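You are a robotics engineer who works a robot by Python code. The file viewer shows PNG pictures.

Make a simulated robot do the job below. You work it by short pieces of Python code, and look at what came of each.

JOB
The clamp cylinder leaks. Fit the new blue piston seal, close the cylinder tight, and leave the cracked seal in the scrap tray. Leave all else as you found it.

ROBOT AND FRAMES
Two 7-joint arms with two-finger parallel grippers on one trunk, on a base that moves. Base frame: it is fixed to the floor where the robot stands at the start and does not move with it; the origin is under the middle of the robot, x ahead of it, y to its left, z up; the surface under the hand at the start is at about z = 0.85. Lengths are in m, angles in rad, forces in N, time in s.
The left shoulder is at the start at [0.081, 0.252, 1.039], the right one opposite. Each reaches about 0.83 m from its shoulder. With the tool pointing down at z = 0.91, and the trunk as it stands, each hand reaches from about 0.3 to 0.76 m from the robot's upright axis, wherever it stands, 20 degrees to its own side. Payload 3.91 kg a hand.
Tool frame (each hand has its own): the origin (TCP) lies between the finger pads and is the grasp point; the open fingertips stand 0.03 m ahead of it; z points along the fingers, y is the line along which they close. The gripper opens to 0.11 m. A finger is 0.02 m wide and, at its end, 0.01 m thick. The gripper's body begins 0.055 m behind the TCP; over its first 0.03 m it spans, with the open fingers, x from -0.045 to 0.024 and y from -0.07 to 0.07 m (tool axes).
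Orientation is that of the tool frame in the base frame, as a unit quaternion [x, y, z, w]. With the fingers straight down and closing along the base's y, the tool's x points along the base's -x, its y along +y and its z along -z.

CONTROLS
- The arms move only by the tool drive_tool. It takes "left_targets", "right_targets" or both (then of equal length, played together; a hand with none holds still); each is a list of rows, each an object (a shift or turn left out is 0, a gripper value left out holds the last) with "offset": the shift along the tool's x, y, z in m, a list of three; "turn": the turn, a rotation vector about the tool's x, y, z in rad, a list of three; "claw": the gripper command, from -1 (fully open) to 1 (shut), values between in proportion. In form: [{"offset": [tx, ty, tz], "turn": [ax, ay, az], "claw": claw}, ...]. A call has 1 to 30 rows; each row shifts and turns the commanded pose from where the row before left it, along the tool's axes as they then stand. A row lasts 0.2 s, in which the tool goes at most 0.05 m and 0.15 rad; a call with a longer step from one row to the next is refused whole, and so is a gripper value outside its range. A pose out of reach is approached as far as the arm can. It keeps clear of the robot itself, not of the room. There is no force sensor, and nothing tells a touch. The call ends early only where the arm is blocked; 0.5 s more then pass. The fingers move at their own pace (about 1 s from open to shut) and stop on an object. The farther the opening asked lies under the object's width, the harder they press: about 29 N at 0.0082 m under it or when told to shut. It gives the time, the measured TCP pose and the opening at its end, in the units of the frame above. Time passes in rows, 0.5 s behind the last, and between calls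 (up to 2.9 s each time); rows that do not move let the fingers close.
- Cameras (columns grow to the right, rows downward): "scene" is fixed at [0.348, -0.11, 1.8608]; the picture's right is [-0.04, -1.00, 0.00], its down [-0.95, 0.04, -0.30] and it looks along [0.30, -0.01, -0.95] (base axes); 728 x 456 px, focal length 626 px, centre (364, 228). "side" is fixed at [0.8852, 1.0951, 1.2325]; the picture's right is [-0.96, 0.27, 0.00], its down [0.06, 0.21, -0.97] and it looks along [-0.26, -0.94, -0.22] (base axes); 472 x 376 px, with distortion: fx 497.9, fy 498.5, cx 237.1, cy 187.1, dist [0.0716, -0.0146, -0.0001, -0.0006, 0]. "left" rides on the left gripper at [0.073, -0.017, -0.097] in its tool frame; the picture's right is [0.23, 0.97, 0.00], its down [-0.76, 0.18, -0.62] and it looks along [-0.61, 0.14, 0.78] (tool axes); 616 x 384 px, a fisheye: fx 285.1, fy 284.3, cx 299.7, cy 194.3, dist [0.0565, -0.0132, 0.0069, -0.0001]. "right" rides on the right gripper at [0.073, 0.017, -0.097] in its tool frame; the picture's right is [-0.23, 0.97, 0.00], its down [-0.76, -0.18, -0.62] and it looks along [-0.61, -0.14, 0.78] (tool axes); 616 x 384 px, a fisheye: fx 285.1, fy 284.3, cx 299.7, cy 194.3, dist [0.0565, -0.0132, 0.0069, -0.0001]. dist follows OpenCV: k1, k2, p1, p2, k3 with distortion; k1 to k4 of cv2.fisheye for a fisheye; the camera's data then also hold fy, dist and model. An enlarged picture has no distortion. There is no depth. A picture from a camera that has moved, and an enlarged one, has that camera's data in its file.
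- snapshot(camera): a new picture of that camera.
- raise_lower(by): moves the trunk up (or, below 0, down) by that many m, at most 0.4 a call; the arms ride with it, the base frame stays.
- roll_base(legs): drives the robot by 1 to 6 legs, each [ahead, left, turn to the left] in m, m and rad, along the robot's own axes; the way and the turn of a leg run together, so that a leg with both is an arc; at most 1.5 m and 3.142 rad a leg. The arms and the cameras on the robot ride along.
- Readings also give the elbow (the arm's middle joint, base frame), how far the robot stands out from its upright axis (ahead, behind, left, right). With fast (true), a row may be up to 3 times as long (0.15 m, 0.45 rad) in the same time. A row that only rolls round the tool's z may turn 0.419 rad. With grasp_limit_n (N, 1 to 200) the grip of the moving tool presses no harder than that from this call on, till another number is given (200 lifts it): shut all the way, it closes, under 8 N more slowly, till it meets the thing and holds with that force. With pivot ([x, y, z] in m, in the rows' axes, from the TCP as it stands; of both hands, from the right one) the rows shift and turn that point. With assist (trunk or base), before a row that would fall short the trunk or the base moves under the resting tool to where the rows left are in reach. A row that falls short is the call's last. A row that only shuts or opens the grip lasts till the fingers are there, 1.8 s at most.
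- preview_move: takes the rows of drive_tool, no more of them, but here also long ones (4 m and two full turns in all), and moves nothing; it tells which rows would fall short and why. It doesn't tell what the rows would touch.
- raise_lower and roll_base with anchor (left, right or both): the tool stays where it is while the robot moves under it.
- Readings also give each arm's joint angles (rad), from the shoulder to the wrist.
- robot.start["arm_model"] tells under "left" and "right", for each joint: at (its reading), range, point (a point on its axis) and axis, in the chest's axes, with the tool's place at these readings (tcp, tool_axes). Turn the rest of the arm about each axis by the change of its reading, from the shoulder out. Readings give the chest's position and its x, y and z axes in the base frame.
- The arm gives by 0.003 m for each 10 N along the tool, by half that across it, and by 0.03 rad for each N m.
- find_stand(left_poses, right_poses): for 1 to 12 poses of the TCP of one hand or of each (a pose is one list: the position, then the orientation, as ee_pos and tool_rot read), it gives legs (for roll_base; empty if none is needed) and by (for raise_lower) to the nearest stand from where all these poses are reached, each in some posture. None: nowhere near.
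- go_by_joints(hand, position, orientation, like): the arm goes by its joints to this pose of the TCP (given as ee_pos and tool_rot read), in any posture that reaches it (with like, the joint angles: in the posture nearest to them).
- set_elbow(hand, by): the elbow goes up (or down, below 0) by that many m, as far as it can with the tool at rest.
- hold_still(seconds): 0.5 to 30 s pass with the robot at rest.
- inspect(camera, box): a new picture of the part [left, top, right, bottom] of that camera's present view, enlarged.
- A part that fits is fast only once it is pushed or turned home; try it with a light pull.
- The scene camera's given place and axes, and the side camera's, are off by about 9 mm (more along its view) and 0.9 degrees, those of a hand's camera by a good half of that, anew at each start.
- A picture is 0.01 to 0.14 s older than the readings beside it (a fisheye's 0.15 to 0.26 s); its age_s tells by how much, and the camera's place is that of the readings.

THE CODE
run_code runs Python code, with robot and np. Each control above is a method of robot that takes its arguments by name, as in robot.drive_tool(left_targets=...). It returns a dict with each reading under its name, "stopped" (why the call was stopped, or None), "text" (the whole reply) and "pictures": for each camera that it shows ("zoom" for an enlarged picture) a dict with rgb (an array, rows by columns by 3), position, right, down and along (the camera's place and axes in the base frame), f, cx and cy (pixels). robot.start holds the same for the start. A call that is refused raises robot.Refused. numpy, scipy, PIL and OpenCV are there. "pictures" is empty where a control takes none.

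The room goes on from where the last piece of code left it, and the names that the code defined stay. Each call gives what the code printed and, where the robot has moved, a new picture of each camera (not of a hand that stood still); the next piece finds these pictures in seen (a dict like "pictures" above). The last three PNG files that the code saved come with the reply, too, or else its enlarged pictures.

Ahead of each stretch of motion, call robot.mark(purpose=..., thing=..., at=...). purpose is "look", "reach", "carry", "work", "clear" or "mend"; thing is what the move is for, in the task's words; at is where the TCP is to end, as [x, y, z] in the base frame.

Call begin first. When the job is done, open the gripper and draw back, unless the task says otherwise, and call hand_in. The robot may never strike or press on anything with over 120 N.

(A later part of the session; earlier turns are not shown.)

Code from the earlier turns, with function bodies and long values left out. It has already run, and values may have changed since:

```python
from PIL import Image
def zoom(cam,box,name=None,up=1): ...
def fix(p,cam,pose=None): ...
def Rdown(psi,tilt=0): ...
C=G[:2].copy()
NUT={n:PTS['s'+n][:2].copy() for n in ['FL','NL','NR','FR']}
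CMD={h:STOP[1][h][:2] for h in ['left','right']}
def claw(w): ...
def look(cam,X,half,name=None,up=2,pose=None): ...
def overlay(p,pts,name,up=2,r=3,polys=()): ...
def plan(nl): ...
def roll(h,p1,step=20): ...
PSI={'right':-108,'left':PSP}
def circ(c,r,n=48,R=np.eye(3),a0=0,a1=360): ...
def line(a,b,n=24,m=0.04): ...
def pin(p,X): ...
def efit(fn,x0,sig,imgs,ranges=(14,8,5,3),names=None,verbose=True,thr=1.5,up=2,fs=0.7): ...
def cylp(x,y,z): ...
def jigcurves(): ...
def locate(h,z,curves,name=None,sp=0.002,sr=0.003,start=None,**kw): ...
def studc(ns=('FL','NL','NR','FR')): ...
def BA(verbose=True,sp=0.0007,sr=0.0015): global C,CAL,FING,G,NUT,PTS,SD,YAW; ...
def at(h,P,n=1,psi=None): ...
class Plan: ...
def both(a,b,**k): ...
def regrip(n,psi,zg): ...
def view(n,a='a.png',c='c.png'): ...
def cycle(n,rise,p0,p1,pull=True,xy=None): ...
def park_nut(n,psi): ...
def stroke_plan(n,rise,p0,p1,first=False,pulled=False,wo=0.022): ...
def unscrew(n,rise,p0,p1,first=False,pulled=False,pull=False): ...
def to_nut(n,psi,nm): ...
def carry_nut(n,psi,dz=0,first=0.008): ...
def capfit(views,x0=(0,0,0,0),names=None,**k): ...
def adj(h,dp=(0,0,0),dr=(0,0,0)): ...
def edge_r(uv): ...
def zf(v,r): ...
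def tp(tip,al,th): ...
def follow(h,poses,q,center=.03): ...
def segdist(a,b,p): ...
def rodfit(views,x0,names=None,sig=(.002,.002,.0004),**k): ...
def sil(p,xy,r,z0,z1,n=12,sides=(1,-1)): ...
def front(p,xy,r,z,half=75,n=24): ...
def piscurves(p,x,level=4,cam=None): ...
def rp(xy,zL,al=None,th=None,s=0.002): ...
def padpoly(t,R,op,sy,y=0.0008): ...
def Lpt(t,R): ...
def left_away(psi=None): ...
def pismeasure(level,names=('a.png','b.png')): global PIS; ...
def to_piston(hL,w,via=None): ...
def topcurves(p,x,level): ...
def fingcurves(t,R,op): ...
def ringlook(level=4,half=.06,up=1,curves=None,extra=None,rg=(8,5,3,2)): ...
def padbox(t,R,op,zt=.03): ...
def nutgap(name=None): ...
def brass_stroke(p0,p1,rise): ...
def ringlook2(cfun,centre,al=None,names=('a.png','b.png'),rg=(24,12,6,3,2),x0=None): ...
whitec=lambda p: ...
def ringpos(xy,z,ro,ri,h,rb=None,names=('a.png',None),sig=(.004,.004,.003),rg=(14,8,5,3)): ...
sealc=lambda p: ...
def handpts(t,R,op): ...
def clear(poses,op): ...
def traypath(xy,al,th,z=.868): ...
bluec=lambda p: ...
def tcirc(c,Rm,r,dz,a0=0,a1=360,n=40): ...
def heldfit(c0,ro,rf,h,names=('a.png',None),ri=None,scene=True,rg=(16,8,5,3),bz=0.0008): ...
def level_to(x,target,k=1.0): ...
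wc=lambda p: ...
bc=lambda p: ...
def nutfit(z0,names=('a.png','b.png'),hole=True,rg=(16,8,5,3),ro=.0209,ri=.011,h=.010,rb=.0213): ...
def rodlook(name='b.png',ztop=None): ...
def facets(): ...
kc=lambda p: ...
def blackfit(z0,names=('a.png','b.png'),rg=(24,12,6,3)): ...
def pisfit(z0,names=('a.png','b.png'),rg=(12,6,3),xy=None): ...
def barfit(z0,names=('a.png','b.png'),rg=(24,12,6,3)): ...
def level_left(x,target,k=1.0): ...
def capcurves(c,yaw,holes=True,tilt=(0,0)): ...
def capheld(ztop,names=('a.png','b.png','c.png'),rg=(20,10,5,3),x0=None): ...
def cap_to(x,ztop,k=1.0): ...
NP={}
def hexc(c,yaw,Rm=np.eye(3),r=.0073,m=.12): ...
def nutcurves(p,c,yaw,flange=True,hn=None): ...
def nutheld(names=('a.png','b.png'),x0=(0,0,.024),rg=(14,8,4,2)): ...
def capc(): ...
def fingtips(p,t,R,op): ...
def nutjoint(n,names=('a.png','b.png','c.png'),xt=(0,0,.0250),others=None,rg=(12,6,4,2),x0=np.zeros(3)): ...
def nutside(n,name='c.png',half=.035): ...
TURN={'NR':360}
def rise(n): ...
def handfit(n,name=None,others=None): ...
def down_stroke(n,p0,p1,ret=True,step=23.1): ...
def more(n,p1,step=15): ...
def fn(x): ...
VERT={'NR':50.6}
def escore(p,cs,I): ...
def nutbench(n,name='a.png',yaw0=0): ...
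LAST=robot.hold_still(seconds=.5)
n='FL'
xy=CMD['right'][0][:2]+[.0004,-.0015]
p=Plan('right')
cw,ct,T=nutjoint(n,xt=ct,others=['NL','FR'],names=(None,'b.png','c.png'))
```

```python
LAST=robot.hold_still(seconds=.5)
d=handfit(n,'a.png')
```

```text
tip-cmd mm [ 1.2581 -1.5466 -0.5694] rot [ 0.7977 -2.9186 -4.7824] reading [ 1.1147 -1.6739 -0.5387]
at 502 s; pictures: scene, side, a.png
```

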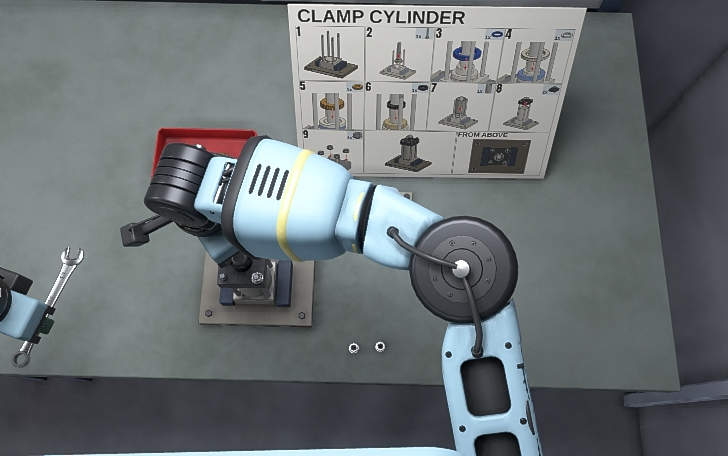

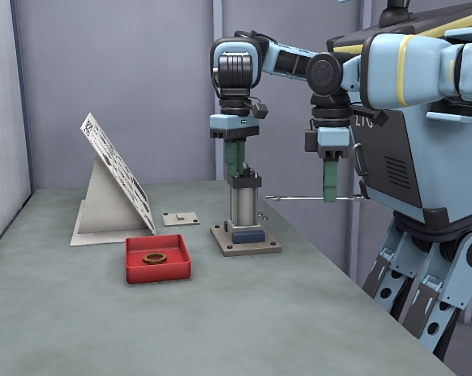

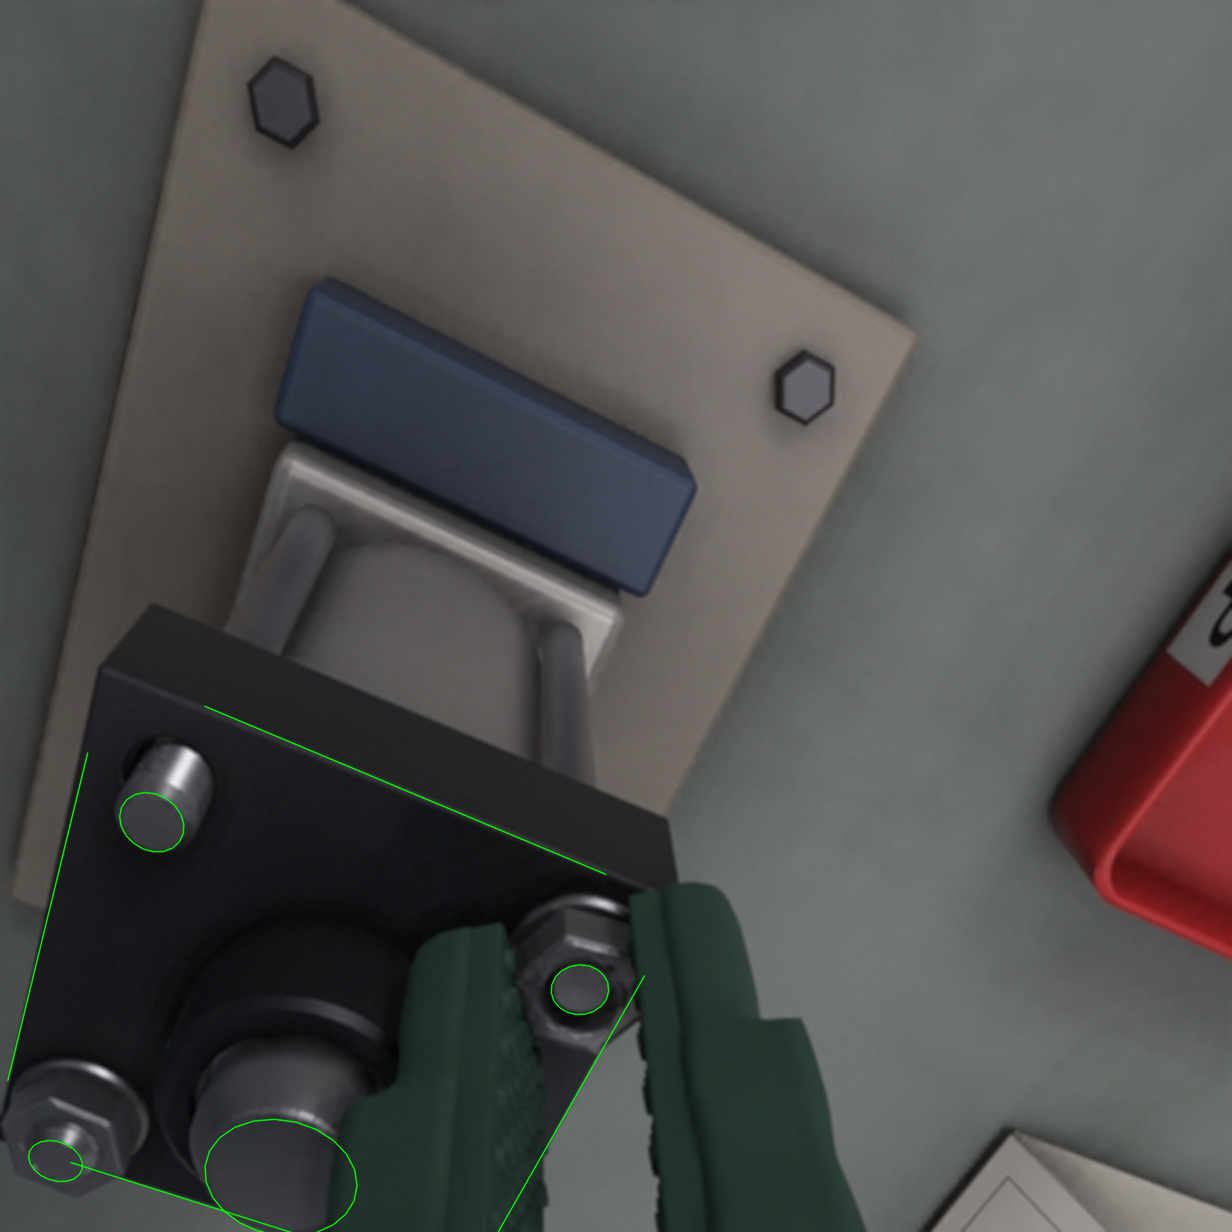

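```python
adj('right',(.5,-.75,0))
down_stroke(n,245,-55)
down_stroke(n,245,-55)
down_stroke(n,245,-55)
zs=nutside(n,half=.025)
```

```text
FL 600 grip err [ 0.2265  0.8125 -0.3195] 0.0124 end err [ 0.6897 -0.6985 -1.4227] yaw err -8.1 0.0124 q7 2.271 510.2
FL 900 grip err [ 0.0918  0.6912 -1.2647] 0.0124 end err [ 0.1566 -0.8081 -2.2896] yaw err -9.2 0.0124 q7 2.286 518.1
FL 1200 grip err [-0.3388 -0.4487 -1.6079] 0.0124 end err [ 1.343  -0.9689 -1.0915] yaw err -3.3 0.0124 q7 2.285 525.8
at 526 s; pictures: scene, right, side, c.png
```

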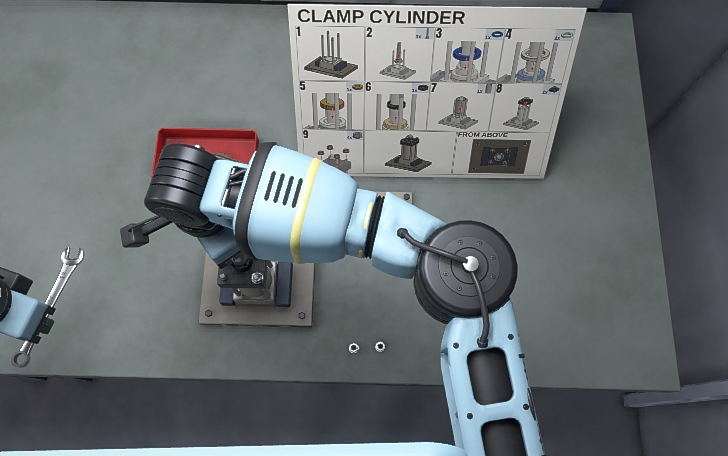

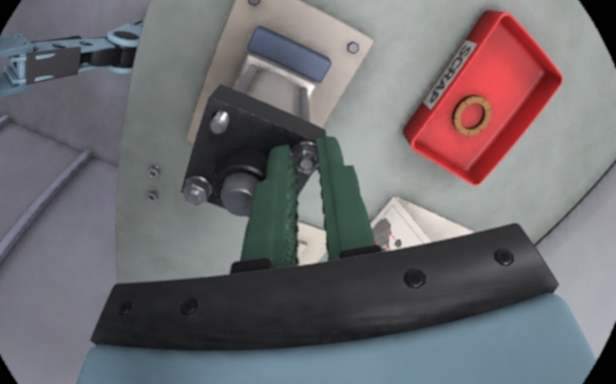

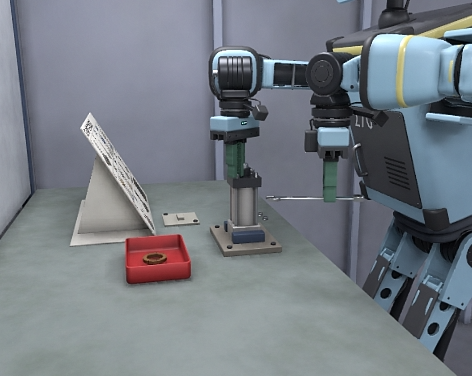

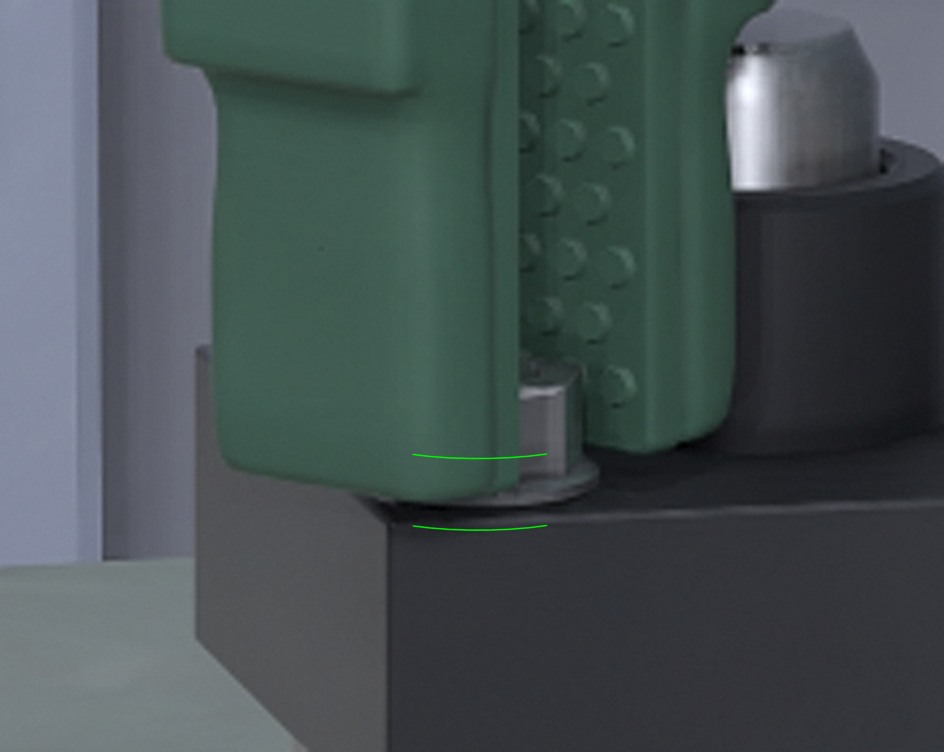

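```python
adj('right',(-.3,-.3,-.5))
down_stroke(n,245,65)
if LAST['right_opening']<.0127: more(n,12,15)
zs=nutside(n,half=.025)
z=zoom('right',[255,110,355,210],'b.png')
```

```text
FL 1380 grip err [0.2714 0.4854 0.2516] 0.0124 end err [ 0.8189  0.1383 -0.9434] yaw err 1.7 0.0124 q7 0.187 532.6
FL 1433 psi 12 err [ 0.5372  0.5878 -1.2128] yaw err 5.6 0.0125 q7 1.103
at 534 s; pictures: scene, right, side, c.png, b.png
```

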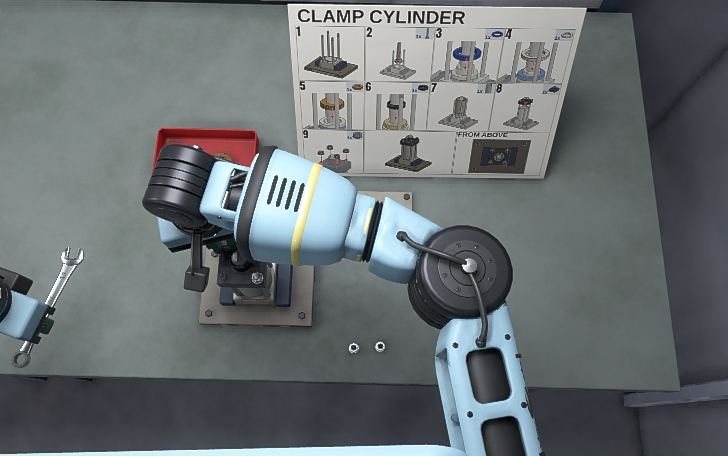

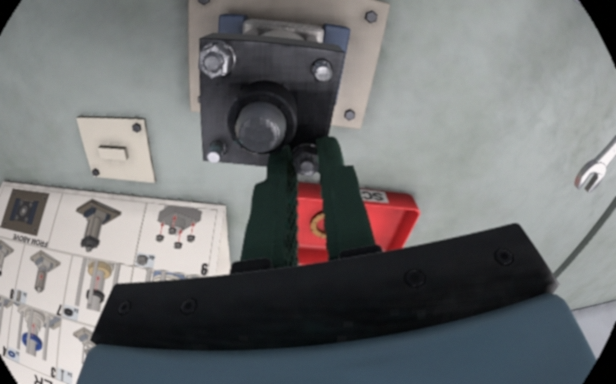

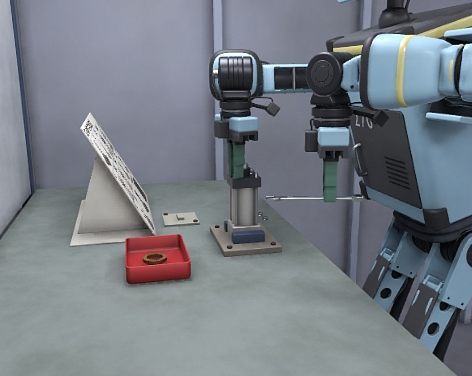

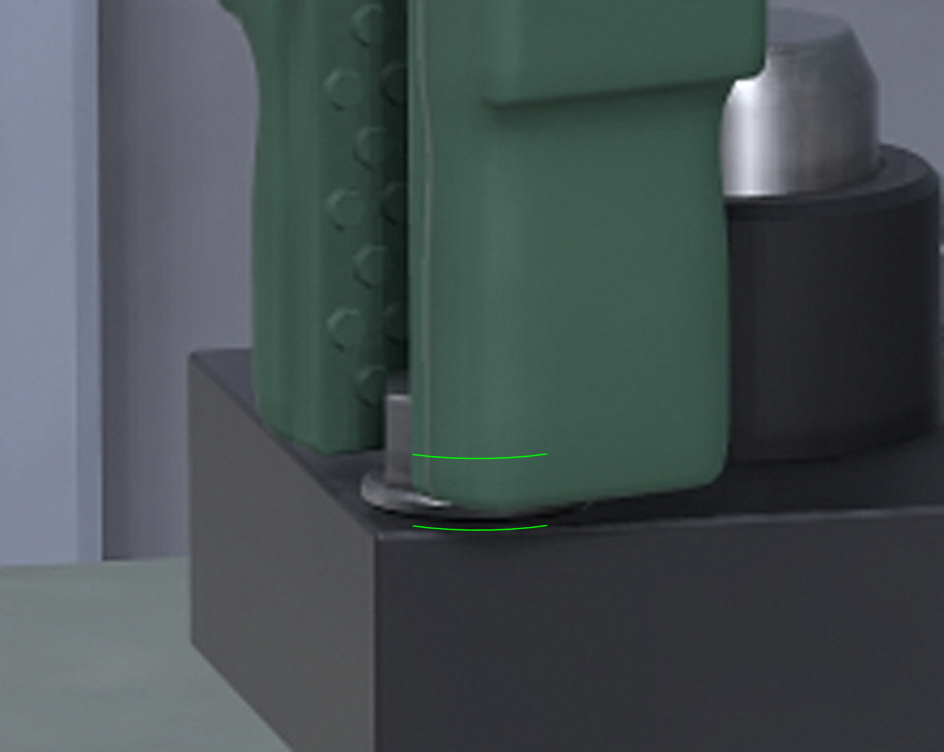

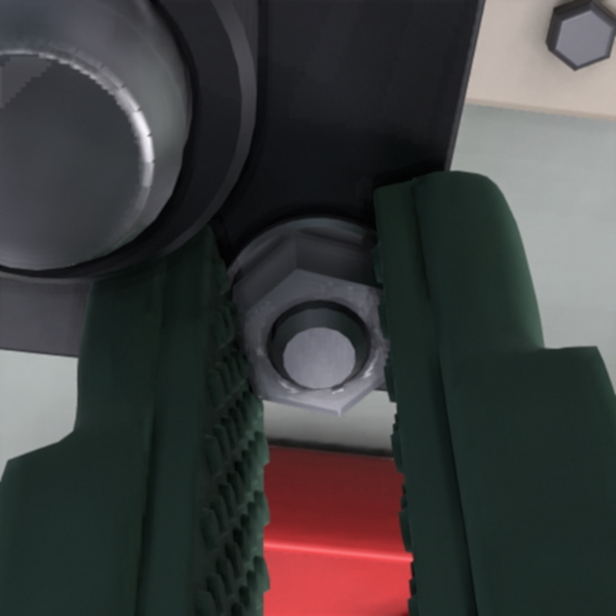

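```python
zs=fix(look('side',np.r_[NUT['FL'],1.006],.02),'side');Image.fromarray((255*(zs['rgb']/255.)**.6).astype(np.uint8)).resize((944,752),Image.BICUBIC).save('c.png')
zs=fix(look('side',np.r_[C,.99],.05),'side');zs2=dict(zs,rgb=(255*(zs['rgb']/255.)**.7).astype(np.uint8));overlay(zs2,[],'a.png',3,polys=capc())
z=zoom('right',[180,20,360,200]);Image.fromarray((255*(z['rgb']/255.)**.6).astype(np.uint8)).resize((1232,1232),Image.BICUBIC).save('b.png')
```

```text
at 534 s; pictures: c.png, a.png, b.png
```

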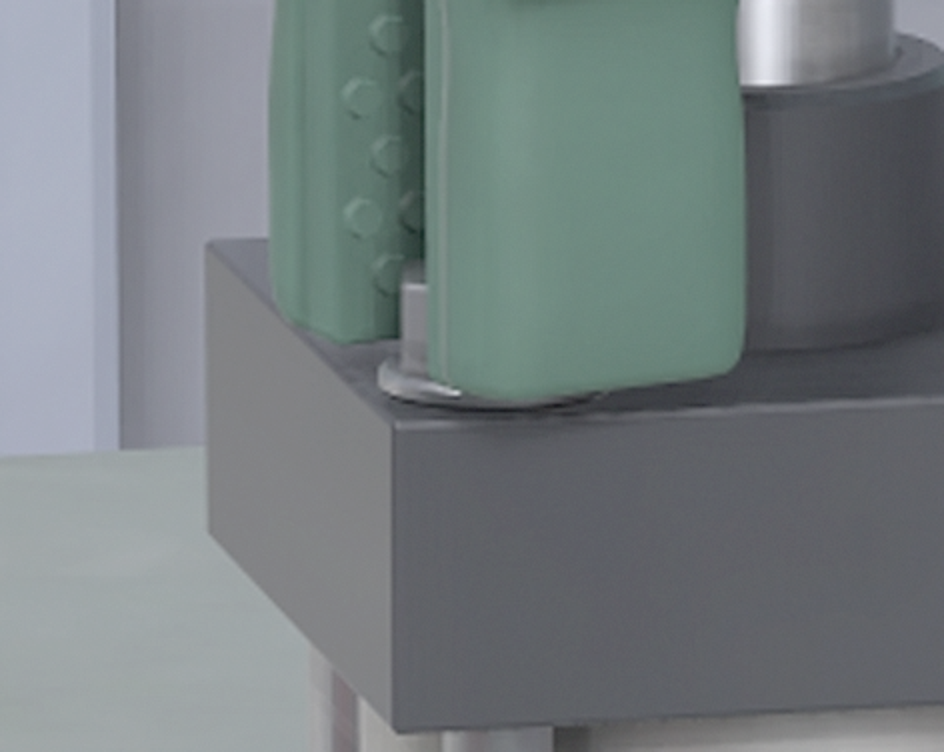

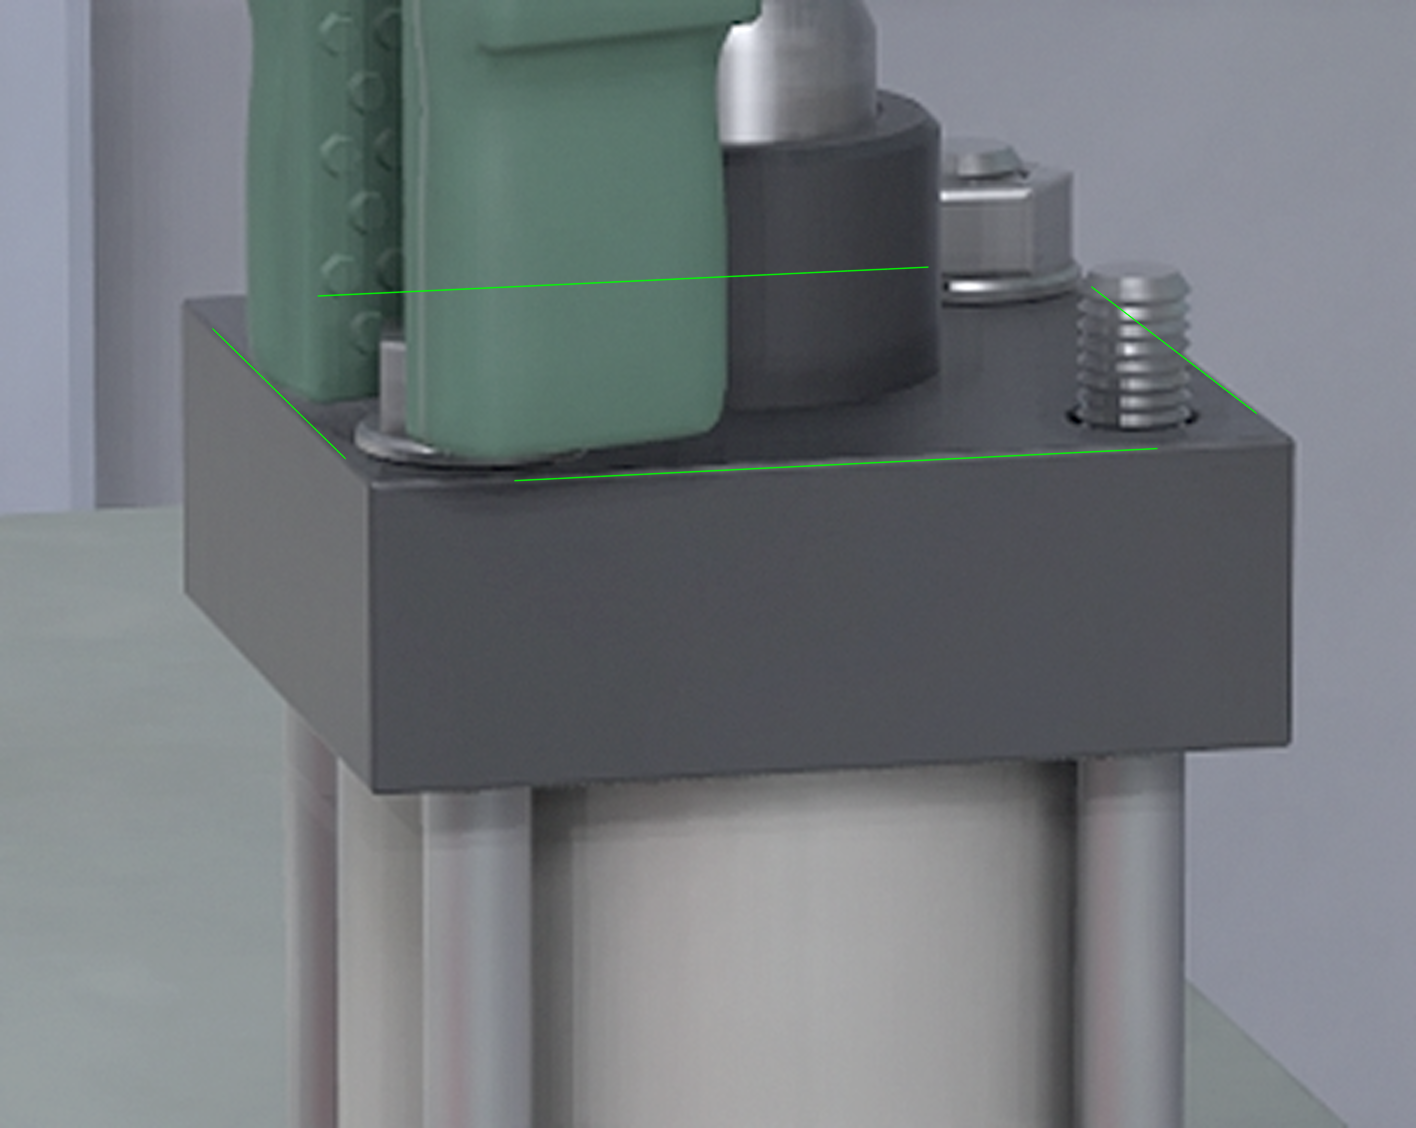

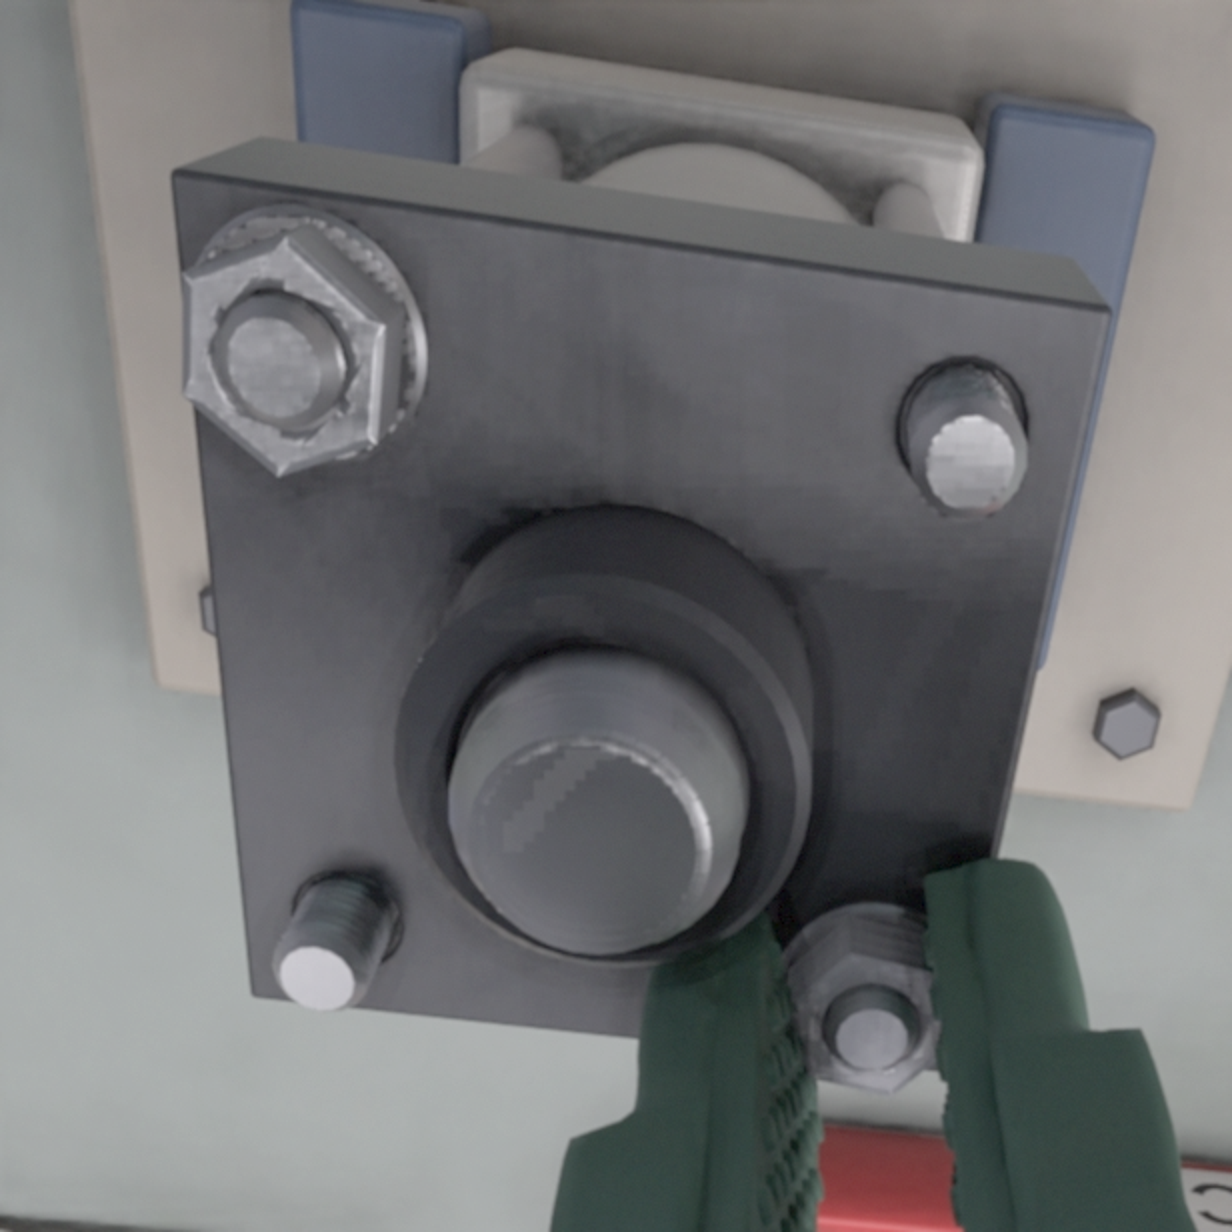

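```python
VERT['FL']=13
def tonut(n0,n,psi=180):
    xy=NP[n]+[.0007,-.0004]
    robot.mark(purpose='clear',thing='cap nut',at=[*NUT[n0],1.072])
    p=Plan('right');p.grip(claw(.0165)).wait().z(1.075,n=1);p.go(quiet=True)
    robot.mark(purpose='reach',thing='cap nut',at=[*xy,.8826])
    p0=PSI['right'];p=Plan('right');p.yaw_to([.505,-.07,1.065],p0+(psi-p0)*.55,c=claw(.024)).yaw_to([*xy,.92],psi).to([*xy,.897],n=2).wait(3);p.go()
tonut('FL','NL');n='NL'
x,T=nutbench(n)
```

```text
right t=540.5 cmd=[ 0.479  -0.1057  0.897 ] err_mm=[-0.5701  1.9775  1.9553] rot_mrad=[-3.8  2.  -7.8] open=0.0243 q=[ 1.607  0.571 -1.7    2.121  1.236 -1.463 -1.555] stopped=None
efit inliers 41 of 61 / 76
nut [ 0.4794 -0.1057] 0.324456382052738 nut - hand mm [ 0.4513 -1.2126] hand z 0.8976538090534034 T-cmd [-0.0555  1.1962  0.6538]
at 541 s; pictures: scene, right, side, a.png
```

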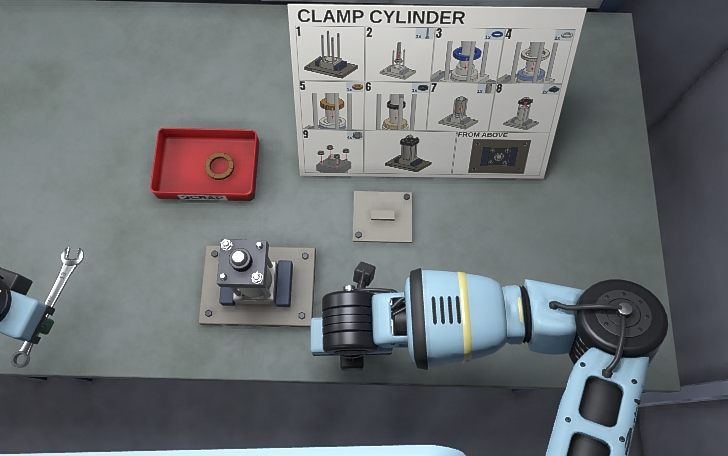

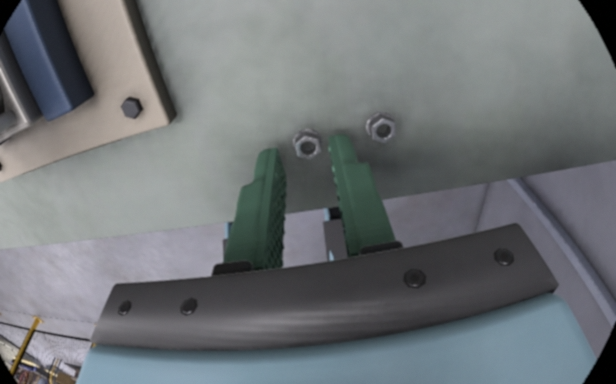

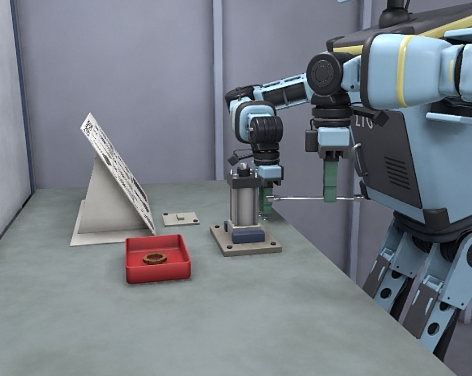

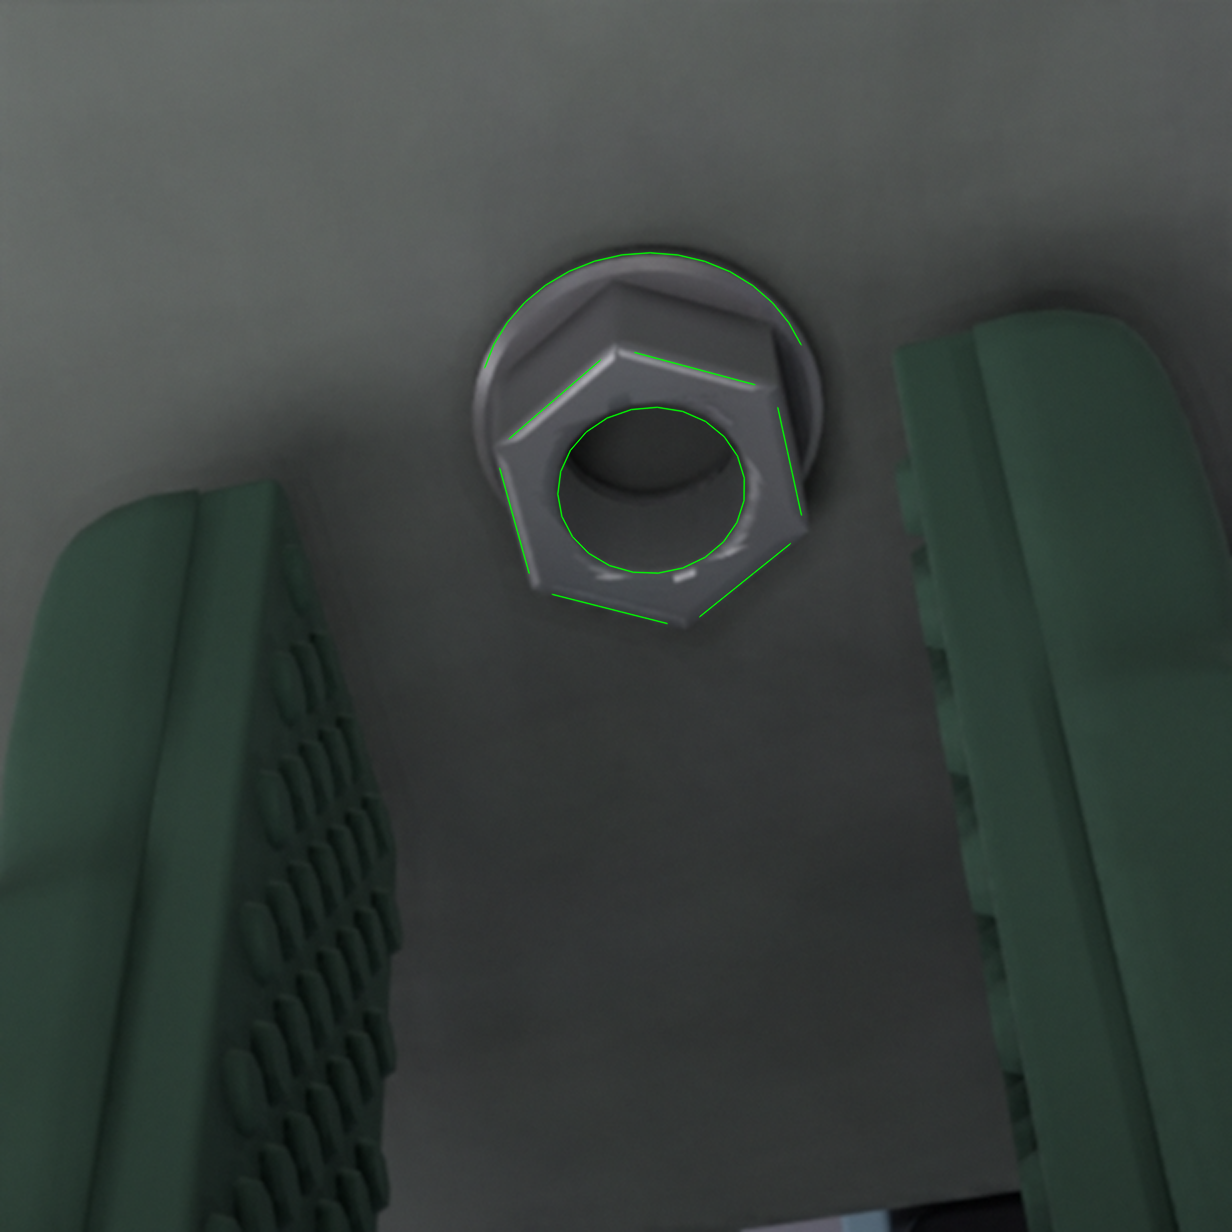

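```python
def pickcarry(n,d,psi,dz=0):
    xy=CMD['right'][0][:2]+np.array(d)*1e-3
    robot.mark(purpose='reach',thing='cap nut',at=[*xy,.8826])
    p=Plan('right');p.to([*xy,.8826+dz],n=2).grip(1);p.go()
    assert .011<LAST['right_opening']<.0135
    robot.mark(purpose='carry',thing='cap nut',at=[*NUT[n],1.043])
    p=Plan('right');p.up(.02,n=1).yaw_to([.50,-.075,1.03],180+(psi-180)*.45).yaw_to([.53,-.02,1.085],180+(psi-180)*.7).yaw_to([*NUT[n],1.075],psi).to([*NUT[n],1.0545],n=2).wait(3);p.go()
pickcarry(n,(.3,-1.1),222,-.0005)
cw,ct,T=nutjoint(n,xt=(0,0,.0245),others=['FL','FR','NR'])
```

```text
right t=541.8 cmd=[ 0.4793 -0.1068  0.8821] err_mm=[0.8235 1.2583 0.3235] rot_mrad=[-2.   1.9  1.9] open=0.0123 q=[ 1.581  0.571 -1.719  2.1    1.201 -1.44  -1.574] stopped=None
right t=545.1 cmd=[0.5598 0.0719 1.0545] err_mm=[0.8131 2.883  0.679 ] rot_mrad=[ 5.1  2.  -4.6] open=0.0123 q=[ 1.895  0.016 -1.506  1.494  1.59  -1.635 -2.395] stopped=None
efit inliers 151 of 183 / 230
nut in tool [-0.09   -0.1501 24.3165] nut bottom - stud top mm [0.2192 2.7579 6.6751] hand-cmd [0.4037 2.6109 0.9127] [ 2.9048  0.5299 -2.4802]
at 545 s; pictures: scene, right, side, a.png, c.png, b.png
```

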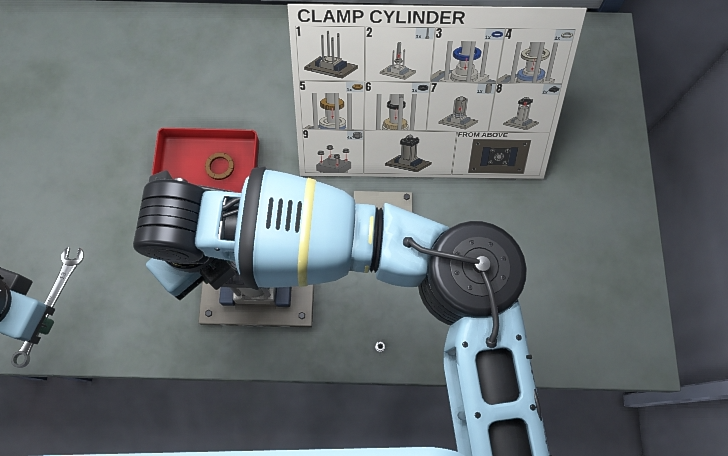

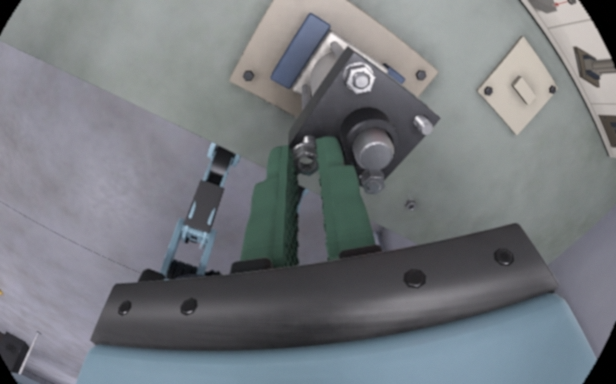

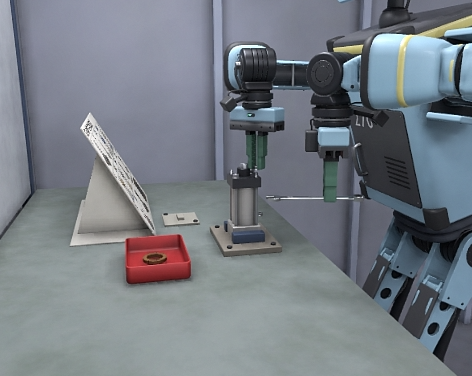

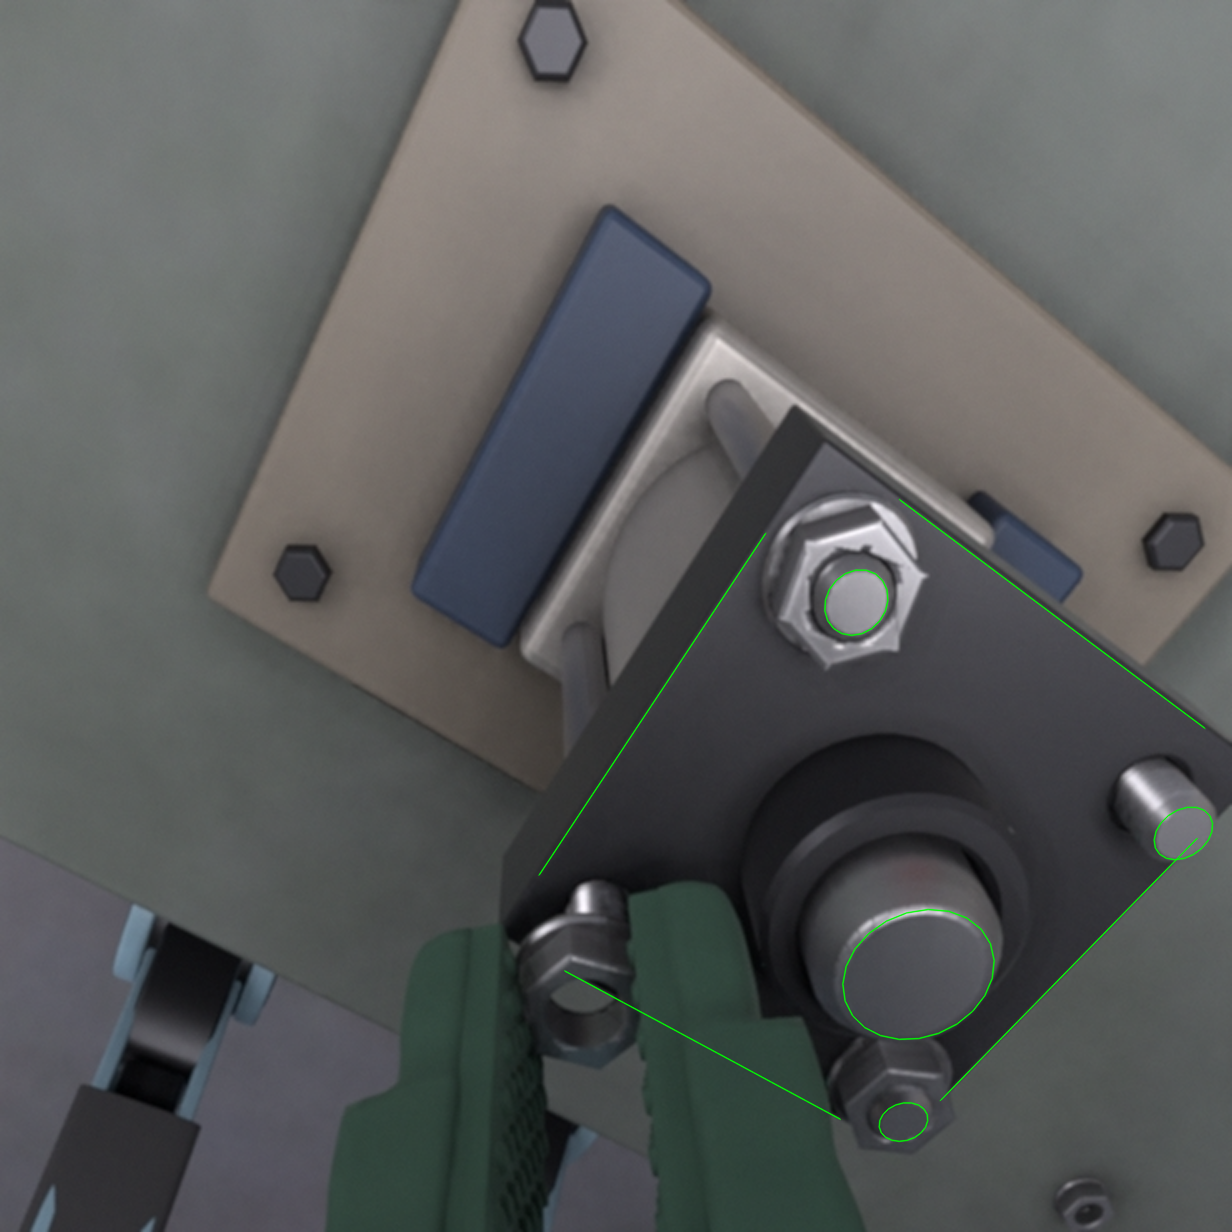

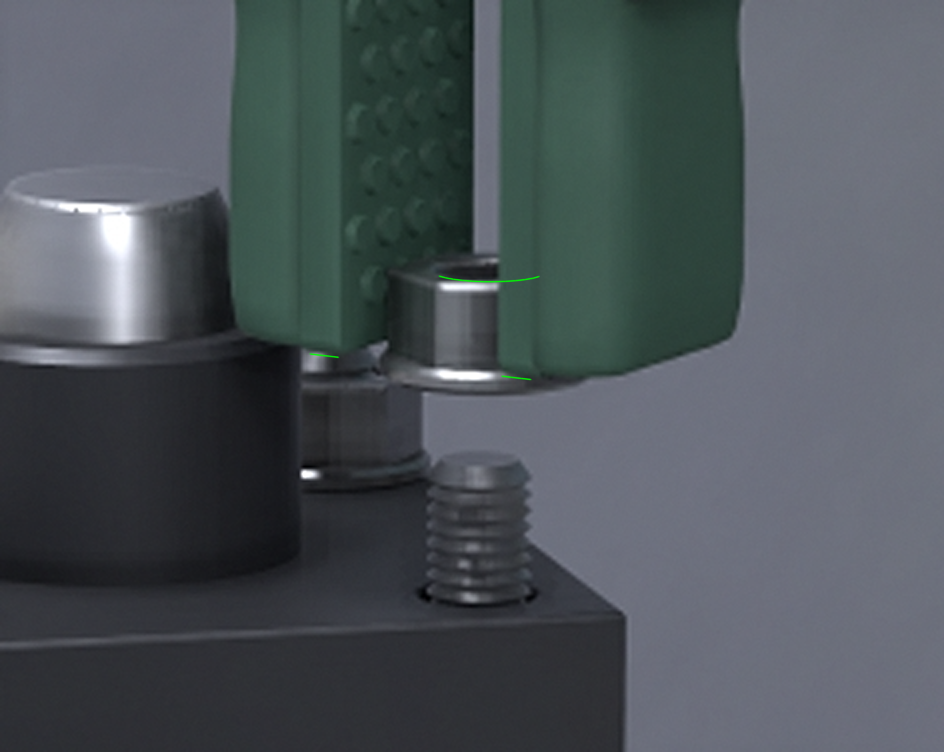

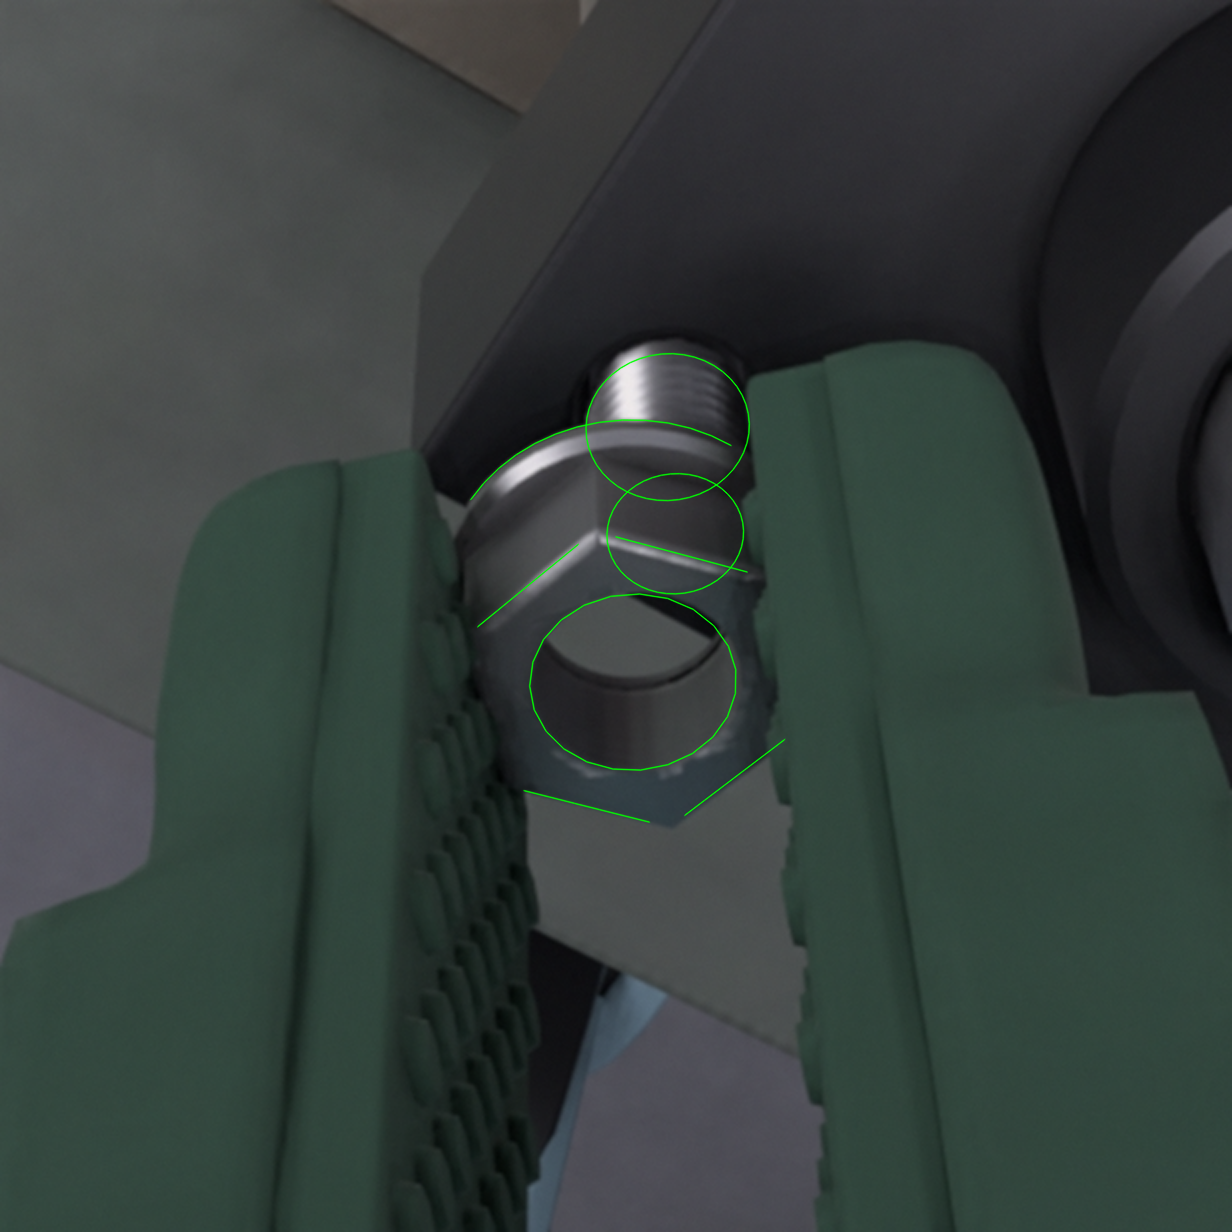

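```python
adj('right',(.15,2.65,.9),(2.5,.5,-2))
p=Plan('right');p.to([*NUT[n],1.0502],Rdown(222),n=2).wait(3);p.go()
cw,ct,T=nutjoint(n,xt=ct,others=['FL','FR','NR'],names=(None,'b.png','c.png'))
e=(cw-PTS['s'+n])*1e3
```

```text
right t=546.2 cmd=[0.5598 0.0719 1.0502] err_mm=[ 0.9054 -0.2772  0.8485] rot_mrad=[ 5.3  1.6 -4.7] open=0.0123 q=[ 1.887  0.024 -1.511  1.508  1.581 -1.628 -2.389] stopped=None
efit inliers 143 of 177 / 230
nut in tool [-0.3335 -0.2551 24.6902] nut bottom - stud top mm [-0.9834 -0.0372  1.1974] hand-cmd [-0.5449 -0.1517  0.1086] [ 4.4313  0.6039 -2.515 ]
at 546 s; pictures: scene, right, side, c.png, b.png
```

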